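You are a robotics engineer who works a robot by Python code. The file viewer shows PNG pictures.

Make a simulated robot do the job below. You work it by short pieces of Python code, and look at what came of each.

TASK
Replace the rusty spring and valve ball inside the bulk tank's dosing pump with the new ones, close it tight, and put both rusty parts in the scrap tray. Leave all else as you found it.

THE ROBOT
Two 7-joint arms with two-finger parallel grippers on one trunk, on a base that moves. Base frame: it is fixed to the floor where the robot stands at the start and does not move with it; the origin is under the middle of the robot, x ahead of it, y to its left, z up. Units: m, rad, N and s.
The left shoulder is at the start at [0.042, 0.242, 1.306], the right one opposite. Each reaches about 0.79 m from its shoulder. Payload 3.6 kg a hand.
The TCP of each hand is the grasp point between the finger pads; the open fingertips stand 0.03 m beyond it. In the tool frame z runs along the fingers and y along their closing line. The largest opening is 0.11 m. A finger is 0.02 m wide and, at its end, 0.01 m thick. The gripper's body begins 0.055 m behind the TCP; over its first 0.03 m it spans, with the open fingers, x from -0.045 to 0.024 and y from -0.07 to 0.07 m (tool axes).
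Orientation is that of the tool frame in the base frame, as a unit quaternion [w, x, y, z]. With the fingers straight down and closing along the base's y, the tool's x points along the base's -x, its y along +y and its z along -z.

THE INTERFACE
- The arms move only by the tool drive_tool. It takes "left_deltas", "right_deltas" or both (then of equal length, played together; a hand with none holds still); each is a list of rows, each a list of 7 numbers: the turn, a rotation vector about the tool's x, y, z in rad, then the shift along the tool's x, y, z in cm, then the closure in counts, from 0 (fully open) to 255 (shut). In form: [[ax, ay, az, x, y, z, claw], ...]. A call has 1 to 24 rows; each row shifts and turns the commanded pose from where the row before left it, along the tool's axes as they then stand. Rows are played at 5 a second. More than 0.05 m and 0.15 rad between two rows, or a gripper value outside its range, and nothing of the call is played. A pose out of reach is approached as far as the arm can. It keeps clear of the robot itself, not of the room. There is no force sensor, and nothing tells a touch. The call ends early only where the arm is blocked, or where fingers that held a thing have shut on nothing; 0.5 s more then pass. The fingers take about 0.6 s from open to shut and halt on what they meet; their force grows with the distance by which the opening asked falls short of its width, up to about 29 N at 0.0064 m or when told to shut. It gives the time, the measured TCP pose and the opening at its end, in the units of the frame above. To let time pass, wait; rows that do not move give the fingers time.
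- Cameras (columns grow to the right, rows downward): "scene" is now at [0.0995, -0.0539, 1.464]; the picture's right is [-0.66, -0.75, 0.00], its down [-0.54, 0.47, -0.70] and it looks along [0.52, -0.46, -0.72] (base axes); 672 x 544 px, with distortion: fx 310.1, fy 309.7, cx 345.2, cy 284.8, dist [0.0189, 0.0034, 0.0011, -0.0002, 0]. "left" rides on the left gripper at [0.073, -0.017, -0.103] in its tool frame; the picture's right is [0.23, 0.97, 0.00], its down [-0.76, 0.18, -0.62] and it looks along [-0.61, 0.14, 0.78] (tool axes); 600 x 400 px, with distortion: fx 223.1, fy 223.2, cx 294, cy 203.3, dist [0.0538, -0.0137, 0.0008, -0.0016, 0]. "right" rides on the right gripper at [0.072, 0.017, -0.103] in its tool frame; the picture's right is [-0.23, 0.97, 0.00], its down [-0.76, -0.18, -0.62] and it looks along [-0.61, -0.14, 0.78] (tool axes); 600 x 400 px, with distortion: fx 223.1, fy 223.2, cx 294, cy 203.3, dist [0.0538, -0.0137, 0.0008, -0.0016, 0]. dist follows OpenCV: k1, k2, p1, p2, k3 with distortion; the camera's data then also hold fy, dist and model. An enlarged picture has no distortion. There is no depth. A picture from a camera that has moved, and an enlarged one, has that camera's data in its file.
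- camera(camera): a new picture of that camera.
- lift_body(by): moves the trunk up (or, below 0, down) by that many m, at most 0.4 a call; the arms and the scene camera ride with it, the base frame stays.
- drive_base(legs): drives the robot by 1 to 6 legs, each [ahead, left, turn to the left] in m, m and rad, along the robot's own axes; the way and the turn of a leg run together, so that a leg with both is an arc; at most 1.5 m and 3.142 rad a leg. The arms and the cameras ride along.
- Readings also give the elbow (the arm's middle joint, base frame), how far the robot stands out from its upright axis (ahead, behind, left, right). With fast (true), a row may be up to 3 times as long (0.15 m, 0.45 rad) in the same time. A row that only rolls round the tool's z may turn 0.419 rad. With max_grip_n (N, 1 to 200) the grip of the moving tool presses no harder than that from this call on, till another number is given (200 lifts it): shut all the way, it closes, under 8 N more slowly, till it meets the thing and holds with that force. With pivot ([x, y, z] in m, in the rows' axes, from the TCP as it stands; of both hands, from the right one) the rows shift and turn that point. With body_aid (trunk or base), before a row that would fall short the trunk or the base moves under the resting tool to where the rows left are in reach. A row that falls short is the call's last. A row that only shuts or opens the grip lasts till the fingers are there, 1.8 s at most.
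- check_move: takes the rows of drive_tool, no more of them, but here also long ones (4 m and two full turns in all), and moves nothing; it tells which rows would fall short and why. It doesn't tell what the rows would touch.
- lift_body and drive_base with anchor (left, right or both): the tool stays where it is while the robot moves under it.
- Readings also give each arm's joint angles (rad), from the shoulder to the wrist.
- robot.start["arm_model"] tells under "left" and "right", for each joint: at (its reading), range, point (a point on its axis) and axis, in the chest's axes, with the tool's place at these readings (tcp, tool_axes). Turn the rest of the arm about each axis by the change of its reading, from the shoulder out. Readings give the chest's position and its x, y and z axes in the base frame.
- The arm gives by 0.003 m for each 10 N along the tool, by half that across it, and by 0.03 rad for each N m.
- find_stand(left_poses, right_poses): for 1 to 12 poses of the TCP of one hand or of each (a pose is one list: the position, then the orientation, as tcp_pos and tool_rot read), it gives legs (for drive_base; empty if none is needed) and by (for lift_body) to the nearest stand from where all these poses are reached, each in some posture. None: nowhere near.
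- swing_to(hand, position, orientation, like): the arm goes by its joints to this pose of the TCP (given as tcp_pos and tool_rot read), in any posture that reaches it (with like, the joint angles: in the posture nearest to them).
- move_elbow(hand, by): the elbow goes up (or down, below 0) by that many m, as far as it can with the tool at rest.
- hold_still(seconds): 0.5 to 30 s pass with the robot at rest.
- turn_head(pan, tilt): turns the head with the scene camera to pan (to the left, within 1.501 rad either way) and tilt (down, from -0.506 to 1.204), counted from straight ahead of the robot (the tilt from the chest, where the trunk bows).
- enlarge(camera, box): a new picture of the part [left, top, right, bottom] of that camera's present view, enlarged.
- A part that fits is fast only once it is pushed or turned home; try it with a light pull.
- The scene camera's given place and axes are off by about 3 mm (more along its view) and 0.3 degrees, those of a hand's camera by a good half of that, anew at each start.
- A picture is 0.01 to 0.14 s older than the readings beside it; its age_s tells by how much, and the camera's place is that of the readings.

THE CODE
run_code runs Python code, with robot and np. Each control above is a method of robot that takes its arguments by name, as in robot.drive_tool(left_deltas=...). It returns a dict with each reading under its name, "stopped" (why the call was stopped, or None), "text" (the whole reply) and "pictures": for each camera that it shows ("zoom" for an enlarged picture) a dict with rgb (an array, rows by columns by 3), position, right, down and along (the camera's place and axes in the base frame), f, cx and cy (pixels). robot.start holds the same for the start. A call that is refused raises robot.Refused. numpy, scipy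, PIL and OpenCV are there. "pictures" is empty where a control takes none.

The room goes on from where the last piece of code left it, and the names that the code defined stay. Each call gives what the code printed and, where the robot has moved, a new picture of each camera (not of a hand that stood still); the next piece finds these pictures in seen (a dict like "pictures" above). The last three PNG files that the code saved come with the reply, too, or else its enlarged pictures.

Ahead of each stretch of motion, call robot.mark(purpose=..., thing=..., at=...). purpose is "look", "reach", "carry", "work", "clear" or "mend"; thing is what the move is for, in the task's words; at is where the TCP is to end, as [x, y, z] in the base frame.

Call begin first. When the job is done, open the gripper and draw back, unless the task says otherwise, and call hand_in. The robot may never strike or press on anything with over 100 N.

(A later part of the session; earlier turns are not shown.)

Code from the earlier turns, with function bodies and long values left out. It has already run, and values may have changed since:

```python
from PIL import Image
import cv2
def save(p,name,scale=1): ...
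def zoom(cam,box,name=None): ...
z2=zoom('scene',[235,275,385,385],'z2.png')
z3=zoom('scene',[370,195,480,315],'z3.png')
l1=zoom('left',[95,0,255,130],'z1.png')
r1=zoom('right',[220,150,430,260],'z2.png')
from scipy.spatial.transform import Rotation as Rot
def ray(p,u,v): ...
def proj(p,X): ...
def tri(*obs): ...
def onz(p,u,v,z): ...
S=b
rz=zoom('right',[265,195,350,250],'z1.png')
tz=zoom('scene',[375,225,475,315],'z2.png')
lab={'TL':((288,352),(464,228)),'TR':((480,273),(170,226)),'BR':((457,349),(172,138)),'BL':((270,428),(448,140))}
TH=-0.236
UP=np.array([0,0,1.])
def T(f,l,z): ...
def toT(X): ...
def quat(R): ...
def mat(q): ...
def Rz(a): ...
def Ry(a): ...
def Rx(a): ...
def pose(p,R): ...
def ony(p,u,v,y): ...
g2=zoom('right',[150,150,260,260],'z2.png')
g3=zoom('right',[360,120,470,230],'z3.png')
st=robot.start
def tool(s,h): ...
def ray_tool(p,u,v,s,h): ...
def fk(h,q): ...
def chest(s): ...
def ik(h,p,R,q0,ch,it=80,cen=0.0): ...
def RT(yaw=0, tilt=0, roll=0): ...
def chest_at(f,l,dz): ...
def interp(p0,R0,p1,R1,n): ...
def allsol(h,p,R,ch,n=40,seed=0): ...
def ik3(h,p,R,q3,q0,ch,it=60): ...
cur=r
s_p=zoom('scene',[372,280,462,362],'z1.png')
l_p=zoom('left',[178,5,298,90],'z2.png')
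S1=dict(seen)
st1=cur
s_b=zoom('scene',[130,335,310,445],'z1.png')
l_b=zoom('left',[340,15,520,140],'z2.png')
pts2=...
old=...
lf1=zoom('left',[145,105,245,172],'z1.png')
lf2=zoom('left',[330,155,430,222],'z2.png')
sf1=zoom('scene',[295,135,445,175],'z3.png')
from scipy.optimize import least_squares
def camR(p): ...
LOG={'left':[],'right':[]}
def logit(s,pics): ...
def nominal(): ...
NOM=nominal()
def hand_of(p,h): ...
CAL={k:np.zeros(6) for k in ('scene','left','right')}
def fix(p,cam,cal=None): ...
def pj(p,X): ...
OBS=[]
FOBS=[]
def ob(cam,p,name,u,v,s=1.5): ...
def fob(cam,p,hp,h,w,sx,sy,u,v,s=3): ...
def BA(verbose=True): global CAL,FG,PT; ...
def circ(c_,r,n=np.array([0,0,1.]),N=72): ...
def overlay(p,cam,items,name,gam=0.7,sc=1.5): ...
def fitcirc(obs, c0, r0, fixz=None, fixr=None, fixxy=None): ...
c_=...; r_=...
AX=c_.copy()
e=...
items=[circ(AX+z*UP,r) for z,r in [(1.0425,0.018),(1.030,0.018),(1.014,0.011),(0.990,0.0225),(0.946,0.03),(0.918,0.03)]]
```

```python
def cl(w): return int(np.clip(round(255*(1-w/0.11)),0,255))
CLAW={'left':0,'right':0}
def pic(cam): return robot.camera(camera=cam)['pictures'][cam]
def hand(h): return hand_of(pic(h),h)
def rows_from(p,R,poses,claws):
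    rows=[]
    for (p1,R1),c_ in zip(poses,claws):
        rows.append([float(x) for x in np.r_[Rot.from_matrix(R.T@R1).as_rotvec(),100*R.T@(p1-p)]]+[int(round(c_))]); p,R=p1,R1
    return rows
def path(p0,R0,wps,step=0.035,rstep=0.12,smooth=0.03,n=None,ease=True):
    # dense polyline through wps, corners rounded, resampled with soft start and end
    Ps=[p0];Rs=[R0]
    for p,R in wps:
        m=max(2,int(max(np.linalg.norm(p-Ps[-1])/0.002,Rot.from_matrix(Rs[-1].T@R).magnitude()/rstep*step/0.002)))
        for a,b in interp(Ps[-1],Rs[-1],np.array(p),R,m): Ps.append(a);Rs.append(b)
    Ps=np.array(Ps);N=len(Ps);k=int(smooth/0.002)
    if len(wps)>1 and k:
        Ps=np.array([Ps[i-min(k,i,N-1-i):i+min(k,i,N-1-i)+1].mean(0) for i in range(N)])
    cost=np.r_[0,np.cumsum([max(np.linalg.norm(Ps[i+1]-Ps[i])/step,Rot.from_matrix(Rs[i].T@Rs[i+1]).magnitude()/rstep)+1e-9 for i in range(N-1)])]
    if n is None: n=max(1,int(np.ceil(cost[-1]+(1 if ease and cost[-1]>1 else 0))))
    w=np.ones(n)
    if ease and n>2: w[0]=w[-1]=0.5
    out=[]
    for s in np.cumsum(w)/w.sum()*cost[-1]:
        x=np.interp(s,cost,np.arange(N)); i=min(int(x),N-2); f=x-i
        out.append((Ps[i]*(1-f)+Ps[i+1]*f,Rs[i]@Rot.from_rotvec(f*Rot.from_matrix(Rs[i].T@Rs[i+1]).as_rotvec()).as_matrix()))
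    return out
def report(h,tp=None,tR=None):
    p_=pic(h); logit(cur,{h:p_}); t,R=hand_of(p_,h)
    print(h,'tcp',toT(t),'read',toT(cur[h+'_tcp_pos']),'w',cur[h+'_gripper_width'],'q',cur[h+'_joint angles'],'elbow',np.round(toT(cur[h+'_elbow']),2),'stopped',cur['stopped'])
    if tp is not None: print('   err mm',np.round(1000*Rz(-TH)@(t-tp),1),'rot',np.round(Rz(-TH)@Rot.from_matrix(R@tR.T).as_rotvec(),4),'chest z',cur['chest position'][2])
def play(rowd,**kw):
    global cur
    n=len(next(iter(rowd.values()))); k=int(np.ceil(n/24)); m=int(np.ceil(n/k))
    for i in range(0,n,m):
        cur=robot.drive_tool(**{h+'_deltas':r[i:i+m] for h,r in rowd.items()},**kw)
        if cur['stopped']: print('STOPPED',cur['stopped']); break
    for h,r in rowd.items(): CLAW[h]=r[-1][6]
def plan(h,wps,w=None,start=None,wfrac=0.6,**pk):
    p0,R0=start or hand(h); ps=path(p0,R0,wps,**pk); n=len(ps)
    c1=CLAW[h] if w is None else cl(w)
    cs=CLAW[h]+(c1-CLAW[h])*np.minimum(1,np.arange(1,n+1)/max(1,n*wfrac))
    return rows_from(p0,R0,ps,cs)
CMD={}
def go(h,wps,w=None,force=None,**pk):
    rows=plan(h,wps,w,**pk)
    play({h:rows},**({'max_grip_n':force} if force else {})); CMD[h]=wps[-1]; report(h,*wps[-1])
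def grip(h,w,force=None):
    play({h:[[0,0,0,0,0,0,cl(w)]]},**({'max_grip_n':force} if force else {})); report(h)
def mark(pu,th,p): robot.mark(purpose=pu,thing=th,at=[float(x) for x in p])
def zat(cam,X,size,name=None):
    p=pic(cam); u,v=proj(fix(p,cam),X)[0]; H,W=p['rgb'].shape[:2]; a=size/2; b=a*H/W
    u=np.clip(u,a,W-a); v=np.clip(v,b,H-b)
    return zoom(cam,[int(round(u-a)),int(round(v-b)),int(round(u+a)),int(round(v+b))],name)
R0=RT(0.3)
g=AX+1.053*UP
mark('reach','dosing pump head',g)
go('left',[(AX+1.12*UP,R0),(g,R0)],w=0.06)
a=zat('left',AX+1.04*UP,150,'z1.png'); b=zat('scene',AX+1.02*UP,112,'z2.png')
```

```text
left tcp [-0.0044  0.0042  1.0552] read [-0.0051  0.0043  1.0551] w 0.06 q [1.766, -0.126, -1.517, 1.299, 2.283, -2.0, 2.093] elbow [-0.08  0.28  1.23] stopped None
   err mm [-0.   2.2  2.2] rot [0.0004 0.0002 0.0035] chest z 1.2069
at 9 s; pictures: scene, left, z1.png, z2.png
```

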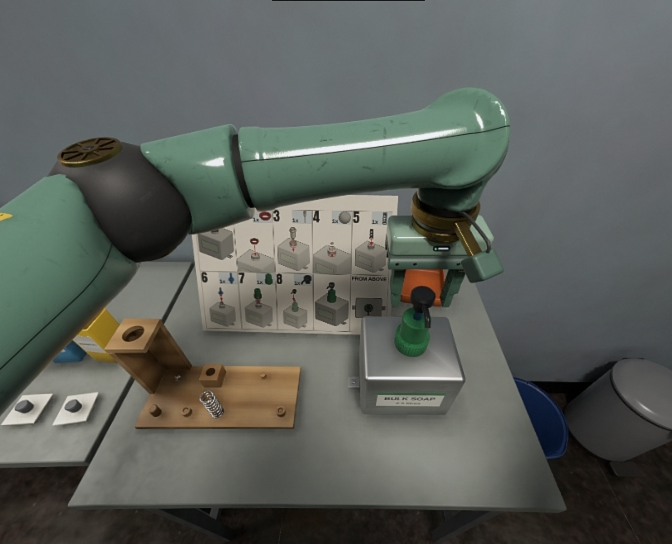

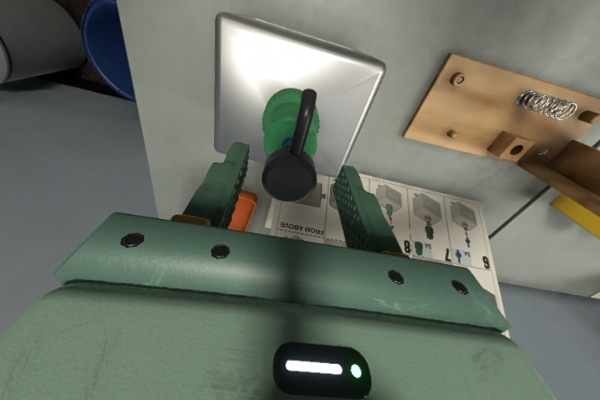

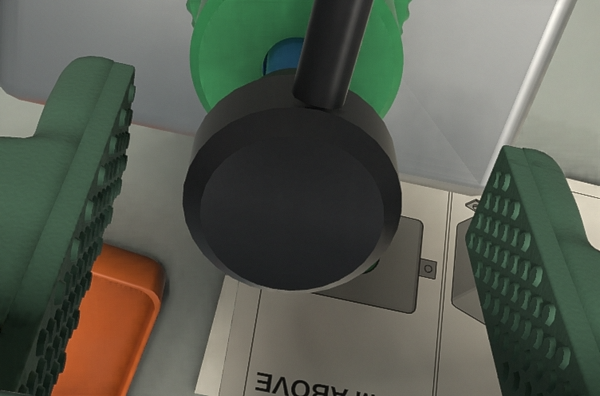

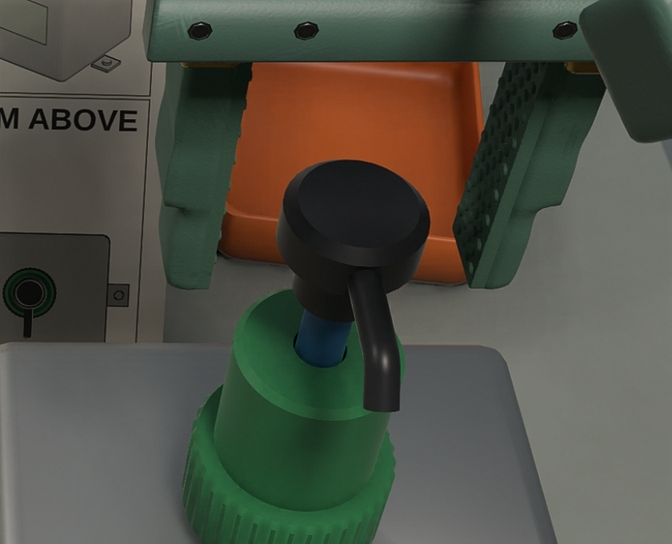

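```python
a_h,b_h=a,b
ob('left',a,'headtop',292,212,3); ob('scene',b,'headtop',356,204,3)
for sx,sy,uv in [(1,-1,(133,66)),(1,1,(503,146)),(-1,1,(466,236))]: fob('left',a,a,'left',0.06,sx,sy,*uv,2)
for sx,sy,uv in [(1,1,(208,289)),(1,-1,(469,287)),(-1,-1,(453,236))]: fob('scene',b,a,'left',0.06,sx,sy,*uv,2)
lb2=zoom('left',[430,55,600,170],'z1.png')
BA()
HC=[('scene',s_p,[(295,88),(305,60),(365,40),(420,54),(457,105),(440,140),(388,155),(325,136)]),('left',l_p,[(178,265),(195,213),(230,196),(290,222),(315,285),(300,335),(260,353),(205,330)]),('left',a,[(182,200),(401,205),(200,248),(380,252),(240,280),(345,278)])]
c_,r_,e=fitcirc(HC,PT['headtop'],0.017); print(toT(c_),r_,e)
overlay(a,'left',[circ(c_,r_),circ(np.r_[c_[:2],0.989],0.0213)],'z2.png',gam=0.5)
```

```text
scene [ 0.0017  0.0016  0.002   0.0007  0.002  -0.0022]
left [ 0.0005  0.0001 -0.0002  0.0008 -0.0028 -0.0005]
right [-0.0007 -0.0001 -0.     -0.0007 -0.0005  0.0005]
finger [0.0096 0.0006 0.0283]
ball [-0.0021  0.4361  0.7945]
blockhole [-0.0021  0.3649  0.8189]
bolt [-0.0028  0.092   0.7863]
headtop [-0.0047  0.0016  1.0451]
labBL [-0.0688  0.0556  0.8258]
labBR [-0.0695 -0.0543  0.8262]
labTL [-0.0688  0.0557  0.8754]
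labTR [-0.0685 -0.0542  0.8749]
peg1top [-0.0661  0.4497  0.8071]
peg2top [0.0028 0.2697 0.8011]
ring1 [-0.0667  0.3954  0.7993]
ring2 [-0.0673  0.2251  0.8013]
springtop [-0.0674  0.34    0.8568]
[(('scene', 'finger', 'left'), [-0.3, -4.7])]
[-0.0042  0.0015  1.0428] 0.016726210734087053 0.00035760820567007167
at 9 s; pictures: z1.png, z2.png
```

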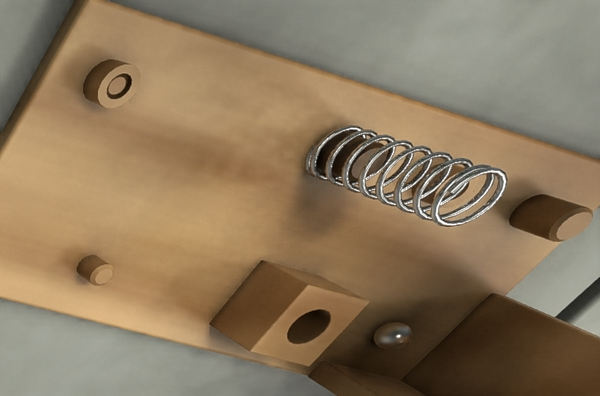

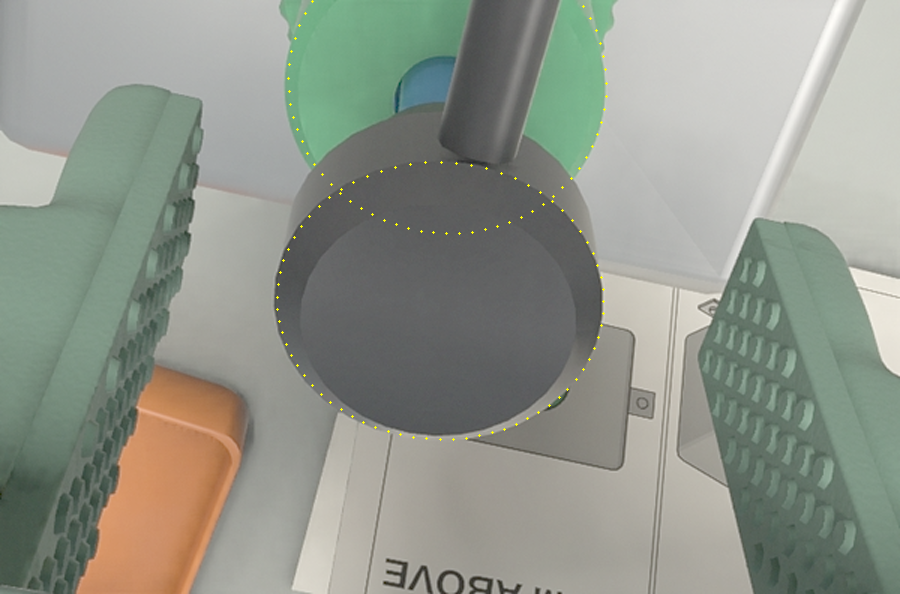

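```python
FOBS.pop()
for k,uv in {'ring2':(119,85),'peg2top':(103,274),'blockhole':(309,326),'ball':(393,336),'peg1top':(575,225),'springtop':(470,197)}.items(): ob('left',lb2,k,*uv)
BA()
c_,r_,e=fitcirc(HC,PT['headtop'],0.017,fixr=0.017); AX=(c_+PT['headtop'])/2; AX[2]=0; print(toT(AX))
g=AX+1.053*UP
go('left',[(g,R0)],w=0.045)
```

```text
scene [ 0.0014  0.0021  0.0013  0.0018  0.0026 -0.0009]
left [ 0.0006  0.0002  0.      0.0018 -0.0032 -0.0002]
right [-0.0007 -0.0001  0.     -0.0008 -0.0003  0.0006]
finger [0.0096 0.0006 0.0283]
ball [-0.0027  0.4356  0.7966]
blockhole [-0.0025  0.3647  0.8202]
bolt [-0.0031  0.0919  0.787 ]
headtop [-0.0049  0.0016  1.0452]
labBL [-0.0692  0.0556  0.8263]
labBR [-0.0701 -0.0541  0.8269]
labTL [-0.0692  0.0557  0.8759]
labTR [-0.0692 -0.0541  0.8756]
peg1top [-0.067   0.4491  0.8104]
peg2top [0.002  0.2697 0.8031]
ring1 [-0.0668  0.3953  0.8   ]
ring2 [-0.0678  0.2251  0.8024]
springtop [-0.0674  0.3401  0.8569]
[(('left', 'peg1top'), [2.4, 0.1]), (('scene', 'finger', 'left'), [0.6, -1.3])]
[-0.0046  0.0015  0.    ]
left tcp [-0.0037  0.0012  1.0543] read [-0.005   0.0026  1.0539] w 0.0448 q [1.763, -0.138, -1.515, 1.283, 2.278, -2.002, 2.079] elbow [-0.08  0.28  1.22] stopped None
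   err mm [ 0.9 -0.3  1.3] rot [ 0.0015  0.0002 -0.0049] chest z 1.2068
at 9 s; pictures: scene, left
```

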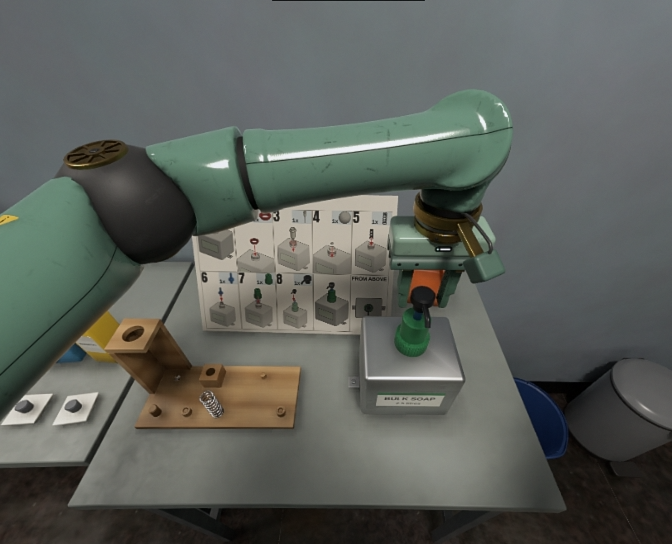

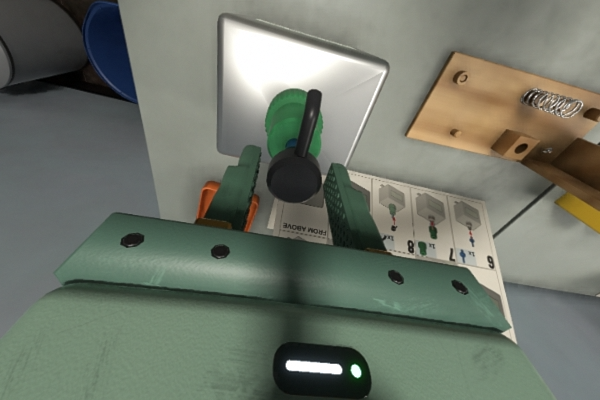

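```python
grip('left',0)
tH,RH=hand('left'); a=zat('left',AX+1.04*UP,150,'z1.png'); a_h2=a
g=tH+0.04*UP
mark('work','dosing pump head',g)
go('left',[(g,RH)],step=0.007)
a=zat('left',AX+1.08*UP,150,'z2.png'); b=zat('scene',AX+1.04*UP,112,'z3.png')
```

```text
left tcp [-0.0034  0.0008  1.0542] read [-0.0048  0.0021  1.0537] w 0.0324 q [1.761, -0.14, -1.515, 1.278, 2.278, -2.002, 2.077] elbow [-0.08  0.28  1.22] stopped None
left tcp [-0.0039 -0.0002  1.0924] read [-0.0032  0.0002  1.0923] w 0.0324 q [1.834, -0.15, -1.475, 1.246, 2.377, -2.079, 2.107] elbow [-0.08  0.28  1.25] stopped None
   err mm [-0.4 -1.  -1.7] rot [-0.0003  0.0015  0.0003] chest z 1.2054
at 12 s; pictures: scene, left, z1.png, z2.png, z3.png
```

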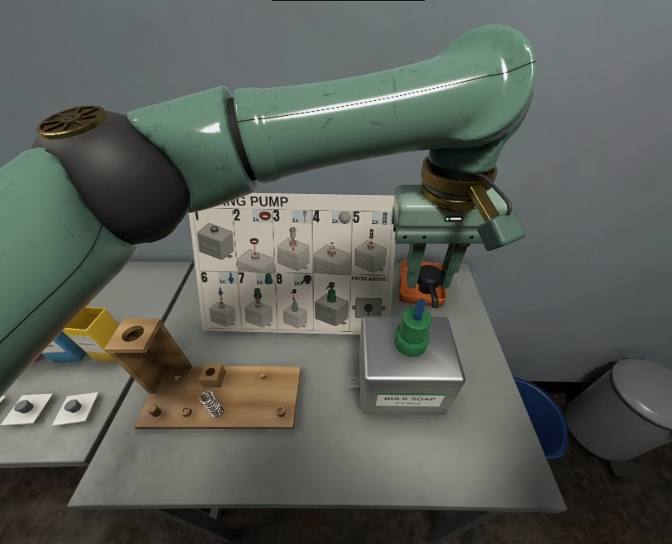

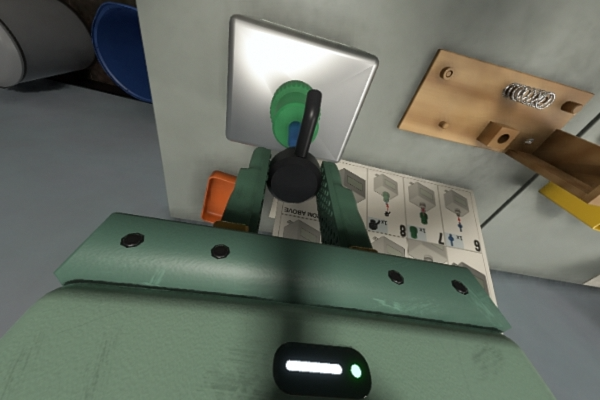

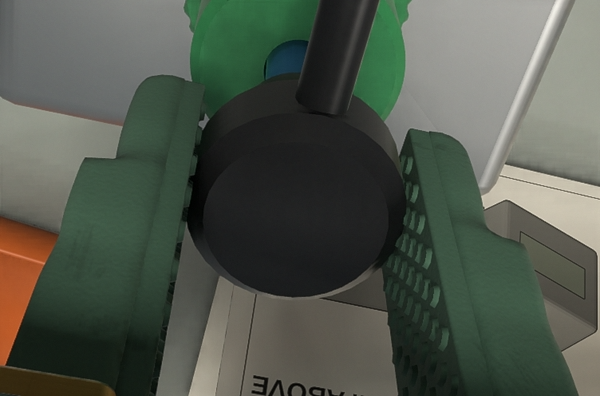

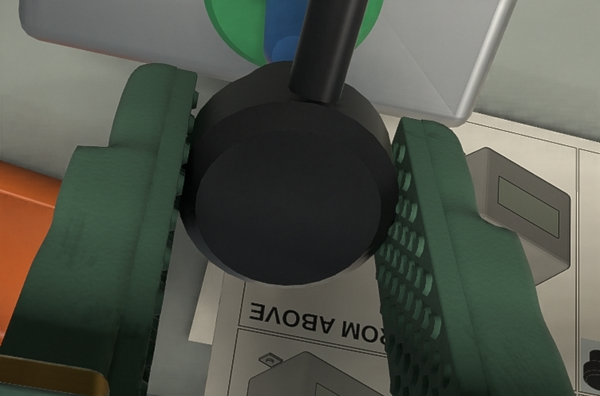

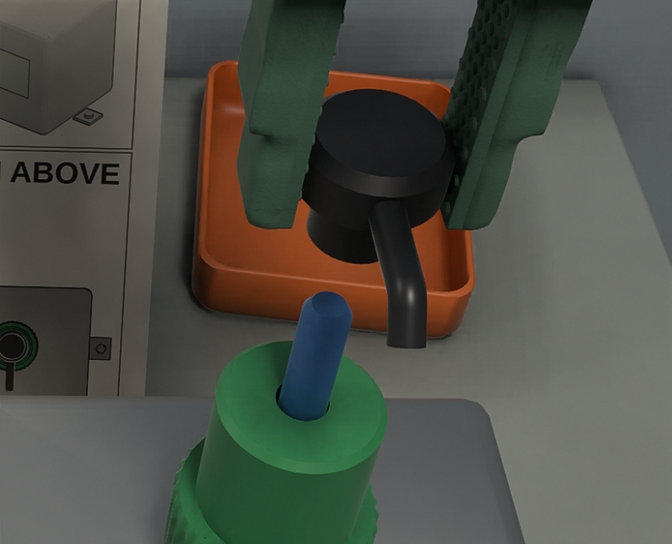

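```python
b_stem=b
c1,_,e=fitcirc([('left',a_h2,[(186,207),(205,256),(245,287),(300,297),(350,283),(385,257)])],AX+1.043*UP,0.017,fixr=0.017,fixz=1.0425); print(toT(c1),e, RH.T@(c1-tH))
t,R=hand('left')
print('head top in tool',R.T@(tri((fix(a,'left'),288,206),(fix(b,'scene'),380,132))[0]-t), RH.T@(AX+1.045*UP-tH))
o,d=ray(fix(b,'scene'),327,304); s=((AX-o)[:2]@d[:2])/(d[:2]@d[:2]); print('stem top',toT(o+s*d))
offH=RH.T@(AX+1.0125*UP-tH); offH[1]=0; print(offH)
PEG=PT['peg2top'].copy()
g=PEG+0.009*UP-R0@offH
mark('carry','dosing pump head',g-0.021*UP)
go('left',[(T(0,0.13,1.09),R0),(np.r_[g[:2],0.95],R0),(g,R0)],smooth=0.05)
a=zat('left',PEG+0.015*UP,130,'z1.png'); b=zat('scene',PEG+0.015*UP,100,'z2.png')
```

```text
[-0.0039  0.0008  1.0425] 0.00015559094472115362 [ 0.0005 -0.      0.0117]
head top in tool [0.0009 0.0001 0.0081] [0.0012 0.0007 0.0092]
stem top [-0.0045  0.0016  1.0286]
[0.0011 0.     0.0417]
left tcp [0.0062 0.2705 0.8528] read [0.0049 0.2713 0.8533] w 0.0324 q [1.216, 0.642, -1.449, 1.768, 1.707, -1.775, 1.676] elbow [-0.15  0.52  1.08] stopped None
   err mm [ 3.1  0.7 -0.9] rot [-0.0039 -0.0015  0.0026] chest z 1.2058
at 15 s; pictures: scene, left, z1.png, z2.png
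```

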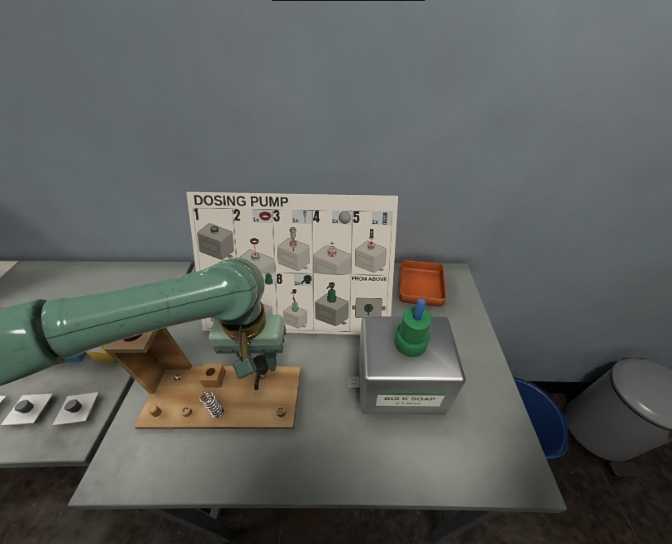

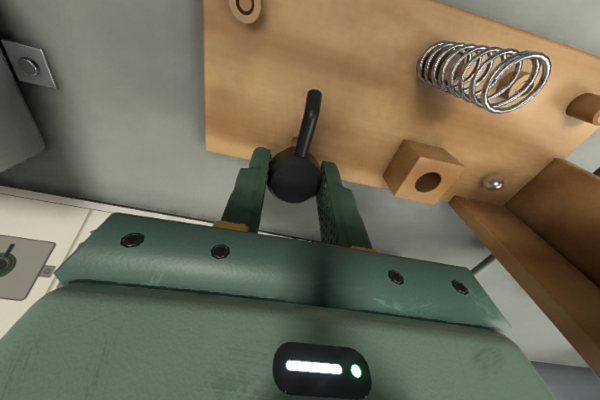

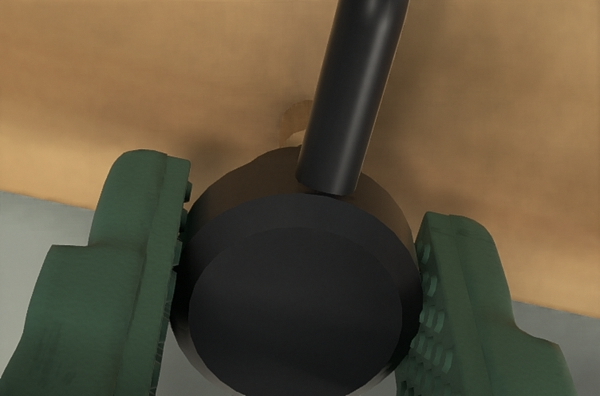

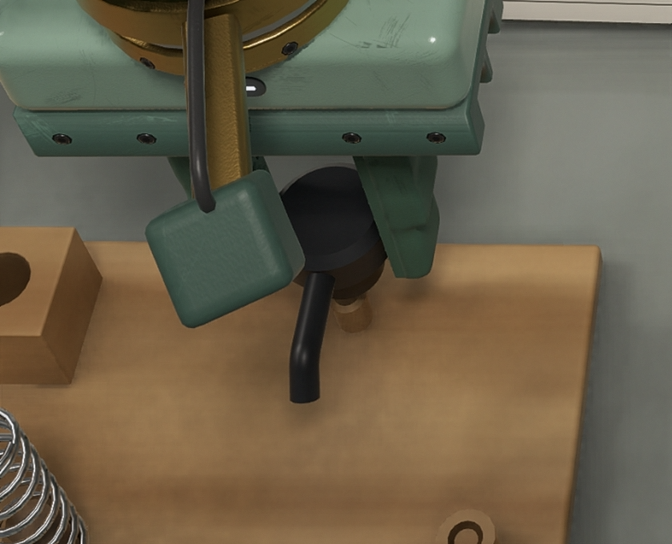

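```python
a_peg,b_peg=a,b
lb3=zoom('left',[385,125,565,245],'z1.png')
lb4=zoom('left',[410,20,600,147],'z2.png')
t,R=hand('left')
overlay(a,'left',[circ(PEG,0.004,N=24),circ(np.r_[PEG[:2],0.79],0.005,N=24),circ(t+R@offH,0.01,N=36)],'z3.png')
```

```text
at 15 s; pictures: z1.png, z2.png, z3.png
```

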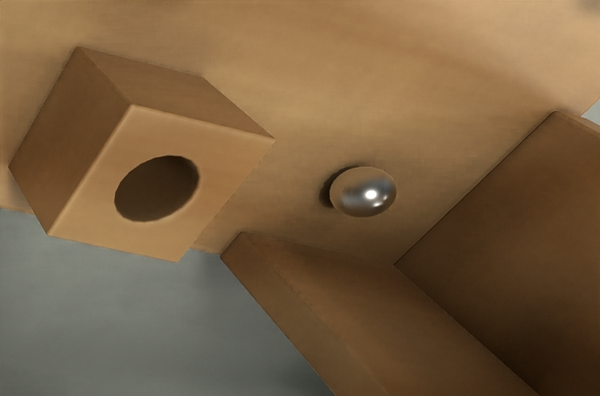

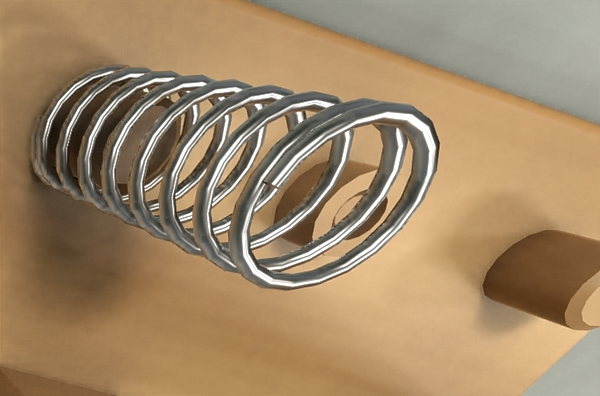

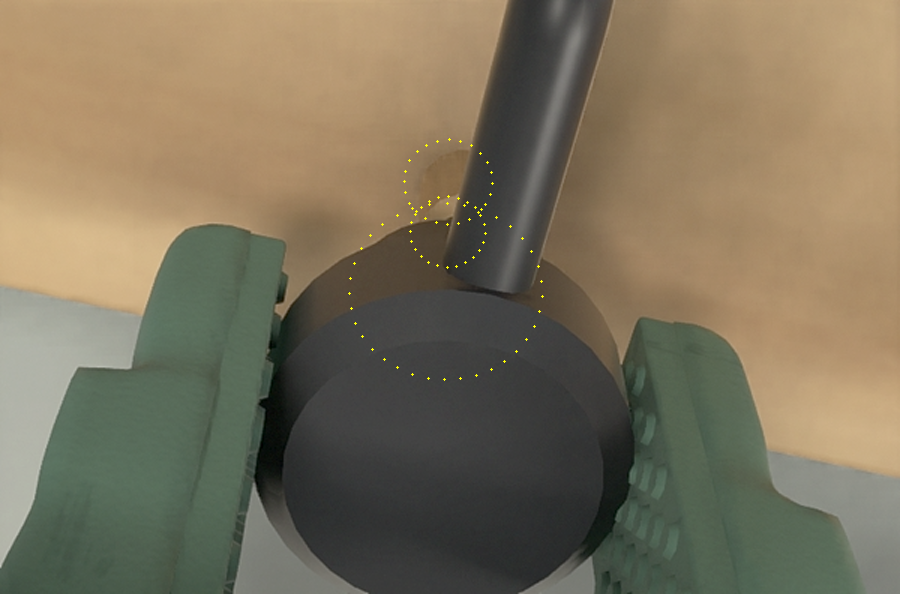

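```python
for k,uv in {'blockhole':(157,188),'ball':(363,191)}.items(): ob('left',lb3,k,*uv)
ob('left',lb4,'springtop',336,195,4); ob('left',lb4,'ring1',357,210,2)
for k,l_,s_ in [('blkFR',(131,104),(330,236)),('blkFL',(275,139),(256,236)),('blkBL',(178,261),(273,176)),('blkBR',(47,234),(342,176)),('blkFRb',(78,47),(340,262)),('blkFLb',(200,75),(268,262)),('wallcorner',(394,264),(131,196)),('wallbackR',(242,232),(226,196)),('wallleftF',(555,111),(93,285))]:
    ob('left',lb3,k,*l_,2); ob('scene',s_b,k,*s_,1.5)
PO={}
def key(p): return tuple(np.round(p['position'],4))+tuple(np.round(p['along'],4))
def fix(p,cam,cal=None,po=None):
    c_=(cal or CAL)[cam].copy(); o=(PO if po is None else po).get(key(p))
    if o is not None: c_=c_+o
    R=camR(p); q=dict(p); q['position']=np.array(p['position'])+R@c_[:3]
    R2=R@Rot.from_rotvec(c_[3:]).as_matrix(); q['right'],q['down'],q['along']=R2.T; return q
def BA(verbose=True,show=None):
    global CAL,PT,FG,PO
    names=sorted({o[2] for o in OBS}); names=[n for n in names if sum(o[2]==n for o in OBS)>1]
    X0=[tri(*[(o[1],*o[3]) for o in OBS if o[2]==n])[0] for n in names]
    pics={}
    for o in OBS: pics[key(o[1])]=(o[0],o[1])
    for o in FOBS: pics[key(o[1])]=(o[0],o[1]); pics[key(o[2])]=(o[3],o[2])
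    ks=list(pics); ki={k:i for i,k in enumerate(ks)}; ci=np.array([['scene','left','right'].index(pics[k][0]) for k in ks])
    P0=np.array([pics[k][1]['position'] for k in ks]); R0_=np.array([camR(pics[k][1]) for k in ks])
    oo=[o for o in OBS if o[2] in names]; oi=np.array([ki[key(o[1])] for o in oo]); on=np.array([names.index(o[2]) for o in oo])
    K=np.array([[o[1]['f'],o[1]['cx'],o[1]['cy']] for o in oo+FOBS]); UV=np.array([o[3] for o in oo]+[o[7] for o in FOBS]); SG=np.array([o[4] for o in oo]+[o[8] for o in FOBS])
    fi=np.array([ki[key(o[1])] for o in FOBS]); hi=[ki[key(o[2])] for o in FOBS]; ai=np.r_[oi,fi]; nP=len(names)*3
    def res(x,det=False):
        cal=x[:18].reshape(3,6); fg=x[18:21]; X=x[21:21+nP].reshape(-1,3); po=x[21+nP:].reshape(-1,6)
        c_=cal[ci]+po; Pc=P0+np.einsum('nij,nj->ni',R0_,c_[:,:3]); Rc=R0_@Rot.from_rotvec(c_[:,3:]).as_matrix()
        Ph=P0+np.einsum('nij,nj->ni',R0_,po[:,:3]); Rh=R0_@Rot.from_rotvec(po[:,3:]).as_matrix()
        XF=[]
        for o,j in zip(FOBS,hi):
            R=Rh[j]@NOM[o[3]][1].T; XF.append(Ph[j]+R@(np.array([o[5]*fg[0],o[6]*(o[4]/2+fg[1]),fg[2]])-NOM[o[3]][0]))
        Y=np.einsum('nji,nj->ni',Rc[ai],np.r_[X[on],XF]-Pc[ai])
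        r=(K[:,:1]*Y[:,:2]/Y[:,2:]+K[:,1:]-UV)/SG[:,None]
        if det: return list(zip([(o[0],o[2]) for o in oo]+[(o[0],'finger',o[3]) for o in FOBS],r))
        return np.r_[r.ravel(),(cal/np.array([[.002,.002,.004,.004,.004,.004]]+[[.0012,.0012,.002,.002,.002,.002]]*2)).ravel(),(fg-[0.0095,0.0005,0.029])/[.001,.0007,.0015],(po/[.0005,.0005,.0005,.001,.001,.001]).ravel()]
    sol=least_squares(res,np.r_[np.zeros(18),0.009,0.0005,0.029,np.ravel(X0),np.zeros(6*len(ks))],x_scale=0.001,loss='soft_l1',f_scale=1.5)
    x=sol.x; CAL=dict(zip(['scene','left','right'],x[:18].reshape(3,6))); FG=x[18:21]; PT=dict(zip(names,x[21:21+nP].reshape(-1,3))); PO=dict(zip(ks,x[21+nP:].reshape(-1,6)))
    if verbose:
        for k in CAL: print(k,CAL[k])
        print('finger',FG,'pose rms',np.sqrt((x[21+nP:].reshape(-1,6)**2).mean(0)))
        for n in PT:
            if show is None or n in show: print(n,toT(PT[n]))
        print([(l,np.round(r,1).tolist()) for l,r in res(sol.x,True) if np.abs(r).max()>1.3])
def hand_fix(p,h): return hand_of(fix(p,h,cal={h:np.zeros(6)}),h)
BA()
t,R=hand_fix(a_peg,'left'); print('tcp',toT(t))
ZB=np.mean([PT[k][2] for k in ('blkFRb','blkFLb','wallcorner','wallbackR','wallleftF')]); print(ZB)
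PEG=PT['peg2top']
its=[circ(PEG,0.0035,N=24),circ(np.r_[PEG[:2],ZB],0.0045,N=24),circ(t+R@np.array([0.0007,0,0.039]),0.01,N=36),circ(t+R@np.array([0.0007,0,0.0117]),0.017,N=36)]
overlay(a_peg,'left',its,'z1.png'); overlay(b_peg,'scene',its,'z2.png')
```

```text
scene [0.0012 0.0016 0.0008 0.0008 0.0021 0.0007]
left [ 0.0002  0.0001 -0.0002  0.0011 -0.001  -0.0001]
right [-0.0008 -0.0001 -0.0001 -0.      0.0001  0.0005]
finger [0.0097 0.0007 0.0285] pose rms [0.0001 0.0002 0.0002 0.0001 0.0004 0.0001]
ball [-0.0031  0.4368  0.7967]
blkBL [0.0162 0.3864 0.8163]
blkBR [0.0129 0.3479 0.8221]
blkFL [-0.0192  0.3824  0.8202]
blkFLb [-0.0162  0.3895  0.7812]
blkFR [-0.023   0.342   0.8302]
blkFRb [-0.0198  0.3481  0.7937]
blockhole [-0.0028  0.3659  0.8203]
bolt [-0.0031  0.0929  0.7866]
headtop [-0.0047  0.0018  1.0446]
labBL [-0.0691  0.0561  0.8255]
labBR [-0.07   -0.0538  0.826 ]
labTL [-0.0691  0.0561  0.8753]
labTR [-0.0691 -0.0537  0.8748]
peg1top [-0.0673  0.4501  0.8107]
peg2top [0.0018 0.2708 0.8028]
ring1 [-0.0673  0.3964  0.8006]
ring2 [-0.068   0.2261  0.8019]
springtop [-0.0678  0.341   0.8568]
wallbackR [0.0174 0.4197 0.7926]
wallcorner [0.0188 0.4726 0.7894]
wallleftF [-0.0315  0.471   0.7908]
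[(('left', 'peg1top'), [1.6, 0.2]), (('scene', 'springtop'), [1.4, 0.3]), (('scene', 'blkFR'), [-0.7, -2.2]), (('scene', 'blkFLb'), [0.7, 2.3])]
tcp [0.0062 0.2704 0.8527]
0.7895370379277377
at 15 s; pictures: z1.png, z2.png
```

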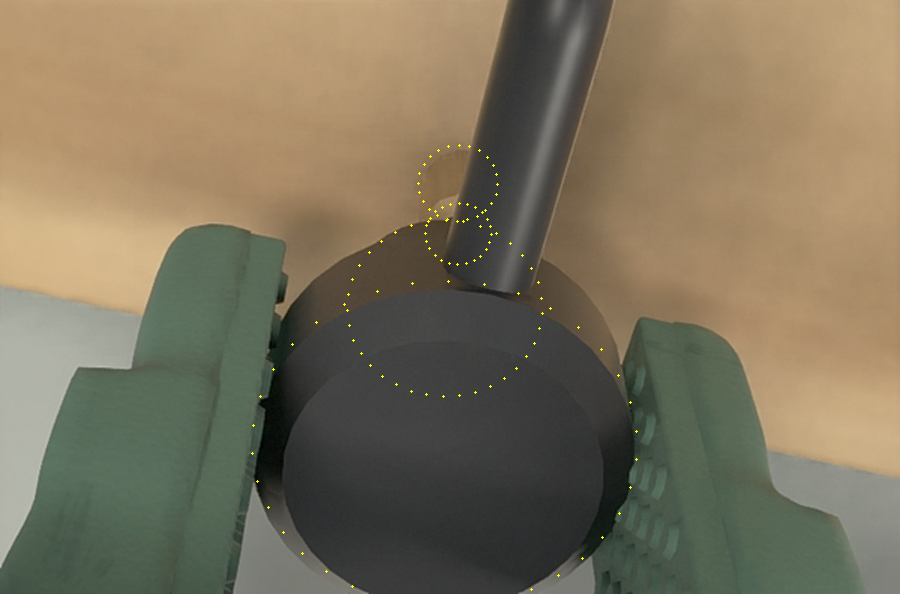

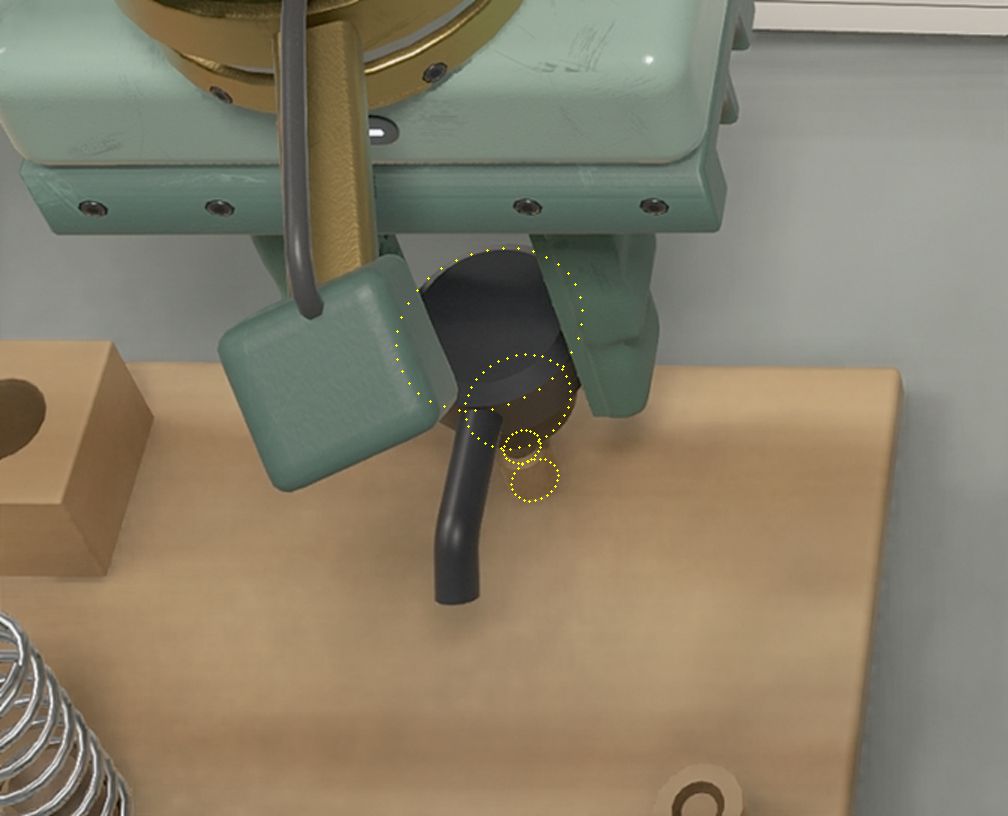

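```python
OBS=[o for o in OBS if o[2] not in ('blkFR','blkFLb','blkBL','blkFRb')]
BA(show=['ball','blockhole','peg2top','springtop','headtop','wallcorner'])
PEG=PT['peg2top'].copy(); ZB=0.7905
offH=np.array([0.0007,0,0.0395])
g=np.r_[PEG[:2],ZB+0.0008]-R0@offH
go('left',[(g+0.017*UP,R0),(g,R0)],step=0.005,smooth=0)
a=zat('left',PEG+0.015*UP,130,'z1.png'); b=zat('scene',PEG+0.015*UP,100,'z2.png')
```

```text
scene [0.0011 0.0017 0.0008 0.0009 0.0022 0.0007]
left [ 0.0002  0.0001 -0.0002  0.0012 -0.001  -0.0001]
right [-0.0008 -0.0001 -0.0001 -0.      0.0001  0.0005]
finger [0.0097 0.0007 0.0285] pose rms [0.0001 0.0002 0.0002 0.0002 0.0004 0.0001]
ball [-0.0031  0.4368  0.7968]
blockhole [-0.0028  0.3659  0.8204]
headtop [-0.0047  0.0017  1.0446]
peg2top [0.0017 0.2707 0.8028]
springtop [-0.0678  0.341   0.8568]
wallcorner [0.0186 0.4724 0.7895]
[(('left', 'peg1top'), [1.6, 0.2]), (('scene', 'springtop'), [1.4, 0.3])]
left tcp [0.0017 0.2698 0.8322] read [0.0014 0.2704 0.8331] w 0.0324 q [1.176, 0.627, -1.464, 1.745, 1.644, -1.745, 1.663] elbow [-0.15  0.51  1.07] stopped None
   err mm [-0.8 -0.9  1.4] rot [ 0.0094 -0.0049  0.0012] chest z 1.2058
at 17 s; pictures: scene, left, z1.png, z2.png
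```

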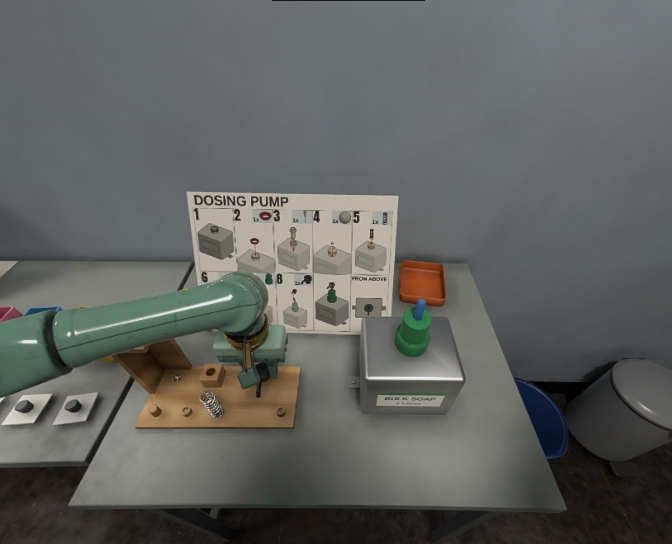

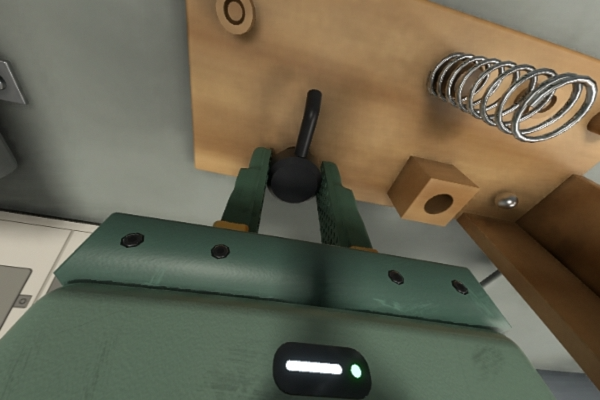

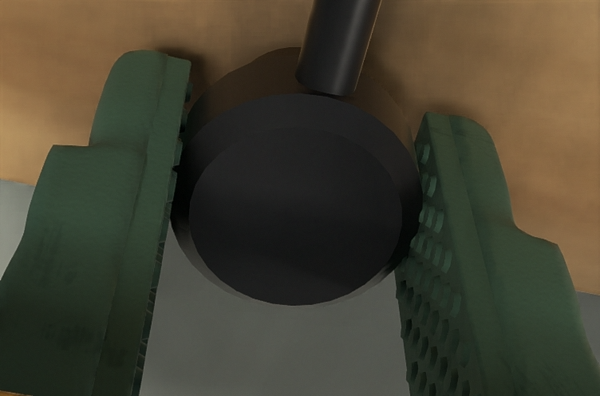

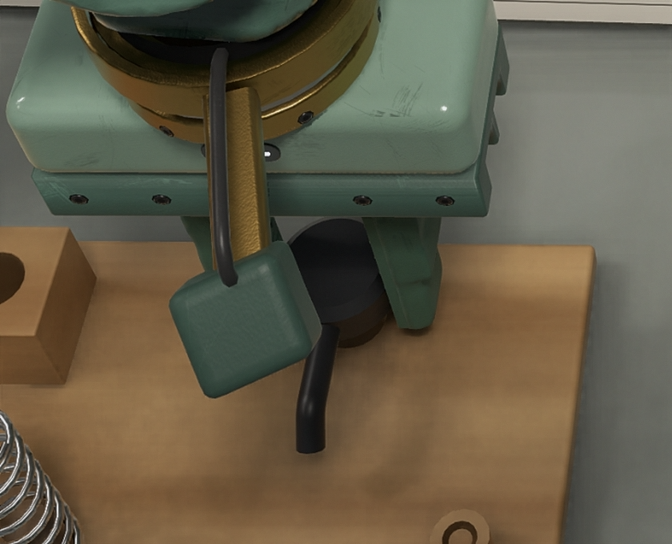

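```python
tHp,RHp=hand('left')
lb5=zoom('left',[400,140,580,260])
g=T(-0.01,0.27,1.0)
mark('clear','dosing pump head',g)
grip('left',0.05)
go('left',[(tHp+0.05*UP,R0),(g,R0)])
b=zat('scene',PEG+0.015*UP,100,'z1.png'); a=zat('left',PEG+0.015*UP,100,'z2.png'); a_hp,b_hp=a,b
ch=chest(cur); print(toT(ch[0]))
for p,R in [(T(-0.05,-0.13,1.12),RT(0,0,45)),(AX+1.08*UP,RT(0,0,45)),(AX+0.99*UP,RT(0,0,45))]:
  for q3 in (-1.4,-1.6,-1.8):
    q,e,pts_=ik3('right',p,R,q3,[1.4,0.4,-1.5,1.6,1.8,-1.7,2.6],ch); print(np.round(q,2),round(e,3),np.round(toT(pts_[3]),2))
```

```text
left tcp [-0.0007  0.2675  0.8317] read [-0.0002  0.2679  0.8319] w 0.0498 q [1.171, 0.632, -1.461, 1.752, 1.642, -1.737, 1.662] elbow [-0.15  0.51  1.07] stopped None
left tcp [-0.0083  0.2723  1.0005] read [-0.0107  0.2729  1.002 ] w 0.0498 q [1.56, 0.716, -1.443, 1.969, 2.161, -2.018, 1.916] elbow [-0.13  0.53  1.17] stopped None
   err mm [1.7 2.3 0.5] rot [0.001  0.0043 0.0018] chest z 1.2075
[-0.3996  0.1091  1.2075]
[ 1.87  0.99 -1.4   2.12  2.61 -2.23  2.75] 0.0 [-0.19 -0.38  1.24]
[ 2.03  1.   -1.6   2.12  2.56 -2.08  2.63] 0.0 [-0.19 -0.38  1.27]
[ 2.2   0.98 -1.8   2.12  2.54 -1.94  2.53] 0.0 [-0.2  -0.38  1.29]
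[ 1.73  0.55 -1.4   1.87  2.41 -2.16  2.88] 0.0 [-0.1  -0.27  1.22]
[ 1.9   0.56 -1.6   1.87  2.38 -1.94  2.74] 0.0 [-0.1  -0.27  1.26]
[ 2.06  0.54 -1.8   1.87  2.39 -1.74  2.61] 0.0 [-0.11 -0.27  1.3 ]
[ 1.49  0.55 -1.4   1.89  2.12 -2.08  2.81] 0.0 [-0.1  -0.27  1.15]
[ 1.66  0.56 -1.6   1.89  2.11 -1.86  2.72] 0.0 [-0.1  -0.27  1.19]
[ 1.82  0.54 -1.8   1.89  2.12 -1.65  2.62] 0.0 [-0.1  -0.27  1.23]
at 19 s; pictures: scene, left, z1.png, z2.png
```

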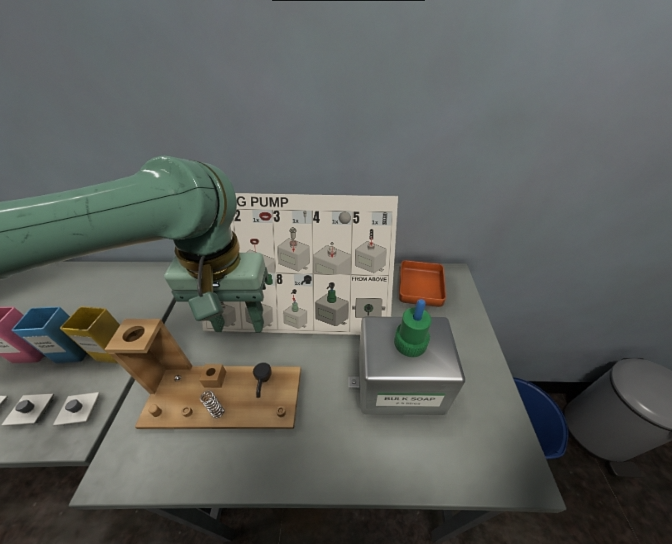

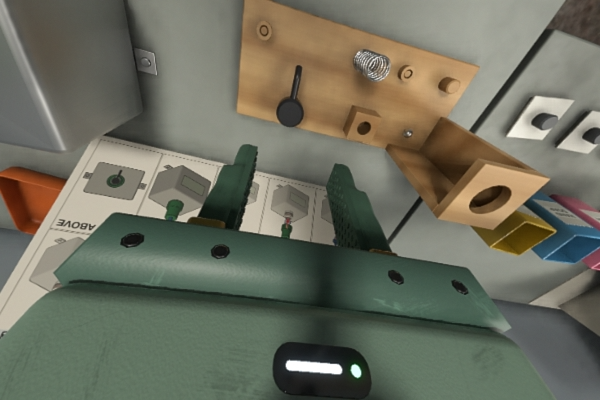

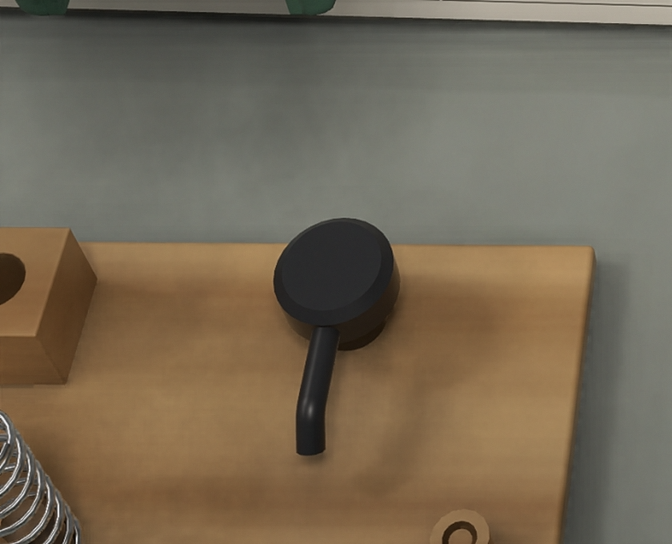

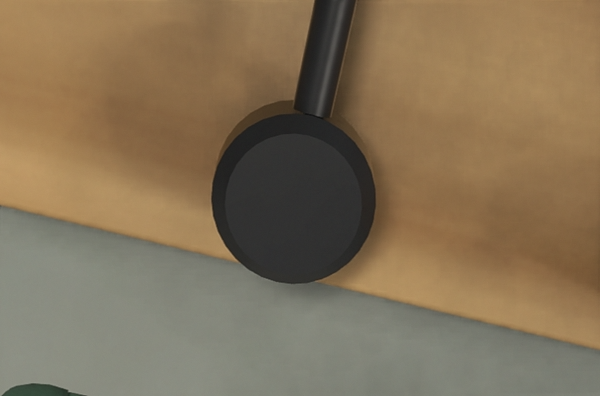

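```python
RC0=RT(0,0,45)
g=T(-0.02,-0.05,1.13)
q,e,pts_=ik3('right',g,RC0,-1.75,[1.9,0.6,-1.7,1.9,2.4,-1.9,2.6],chest(cur)); print(q,e)
mark('reach','pump collar',AX+0.987*UP)
try:
    cur=robot.swing_to(hand='right',position=[float(x) for x in g],orientation=quat(RC0),like=[float(x) for x in q]); print(cur['text']); report('right',g,RC0)
except robot.Refused as ex: print('refused',ex)
```

```text
[ 2.1554  0.7028 -1.75    1.9491  2.5409 -1.8924  2.6095] 7.134826570237097e-07
refused it found no way there; nothing moved
at 19 s; pictures: scene
```

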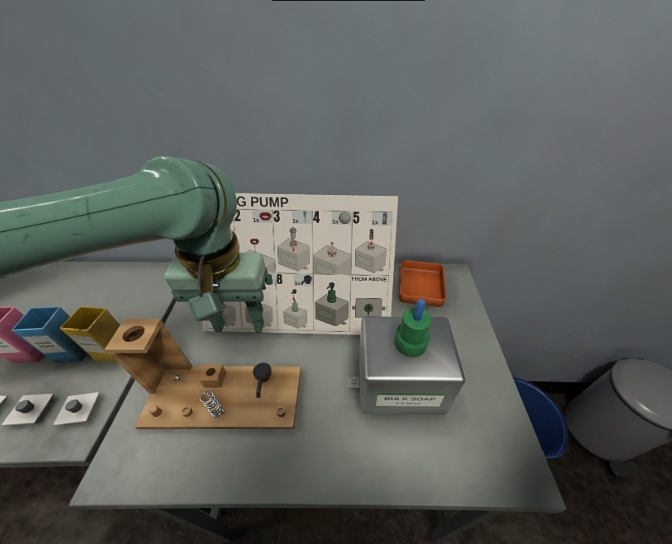

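```python
ch=chest(cur); qa=np.array(cur['right_joint angles']); qb=q.copy()
def fkw(h,q,ch=None):
    c_,Rc=ch or chest(cur); p,R,pts_,ax=fk(h,q); return c_+Rc@p,Rc@R,c_+pts_@Rc.T
for s in np.linspace(0,1,11):
    p,R,pp=fkw('right',qa+(qb-qa)*s); print(round(s,1),np.round(qa+(qb-qa)*s,2),'tcp',np.round(toT(p),2),'z',np.round(Rz(-TH)@R[:,2],2),'elbow',np.round(toT(pp[3]),2),'wrist',np.round(toT(pp[5]),2))
rows=plan('right',[(g,RC0)]); print(len(rows)); print(robot.check_move(right_deltas=rows)['text'])
```

```text
0.0 [ 1.87  0.64  1.29  2.04  0.68  2.04 -0.24] tcp [-0.39 -0.49  1.1 ] z [-0. -0. -1.] elbow [-0.15 -0.34  1.25] wrist [-0.39 -0.49  1.29]
0.1 [1.9  0.64 0.99 2.03 0.87 1.65 0.04] tcp [-0.47 -0.52  1.21] z [-0.41 -0.32 -0.85] elbow [-0.15 -0.34  1.27] wrist [-0.39 -0.46  1.37]
0.2 [1.93 0.65 0.68 2.02 1.06 1.26 0.33] tcp [-0.52 -0.51  1.36] z [-0.74 -0.52 -0.44] elbow [-0.15 -0.33  1.28] wrist [-0.38 -0.41  1.45]
0.3 [1.96 0.66 0.38 2.01 1.24 0.86 0.61] tcp [-0.52 -0.44  1.53] z [-0.88 -0.46  0.12] elbow [-0.15 -0.33  1.29] wrist [-0.35 -0.35  1.5 ]
0.4 [1.98 0.66 0.08 2.   1.43 0.47 0.9 ] tcp [-0.46 -0.31  1.65] z [-0.79 -0.12  0.6 ] elbow [-0.15 -0.32  1.3 ] wrist [-0.31 -0.28  1.54]
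0.5 [ 2.01  0.67 -0.23  1.99  1.61  0.08  1.18] tcp [-0.36 -0.15  1.7 ] z [-0.5   0.36  0.79] elbow [-0.15 -0.32  1.31] wrist [-0.26 -0.21  1.55]
0.6 [ 2.04  0.68 -0.53  1.98  1.8  -0.32  1.47] tcp [-0.23 -0.    1.66] z [-0.12  0.79  0.6 ] elbow [-0.15 -0.31  1.31] wrist [-0.21 -0.15  1.54]
0.7 [ 2.07  0.68 -0.84  1.97  1.98 -0.71  1.75] tcp [-0.12  0.09  1.54] z [0.18 0.97 0.13] elbow [-0.15 -0.31  1.32] wrist [-0.16 -0.1   1.51]
0.8 [ 2.1   0.69 -1.14  1.97  2.17 -1.11  2.04] tcp [-0.05  0.1   1.38] z [ 0.31  0.85 -0.43] elbow [-0.15 -0.31  1.32] wrist [-0.1  -0.06  1.46]
0.9 [ 2.13  0.7  -1.45  1.96  2.36 -1.5   2.32] tcp [-0.01  0.05  1.23] z [ 0.22  0.47 -0.85] elbow [-0.14 -0.31  1.32] wrist [-0.06 -0.04  1.39]
1.0 [ 2.16  0.7  -1.75  1.95  2.54 -1.89  2.61] tcp [-0.02 -0.05  1.13] z [-0.  0. -1.] elbow [-0.15 -0.31  1.31] wrist [-0.02 -0.05  1.32]
18
right hand would fall short: row 9, 11, 12, 13, 14, 15, 16, 17, 18 (row 9: joint 4 at its end (1 is at the shoulder); short by 0.023 m and 0.035 rad; another posture of the arm reaches the last pose; with body_aid the robot looks for a place from which the rows are in reach)
at 19 s; pictures: scene
```

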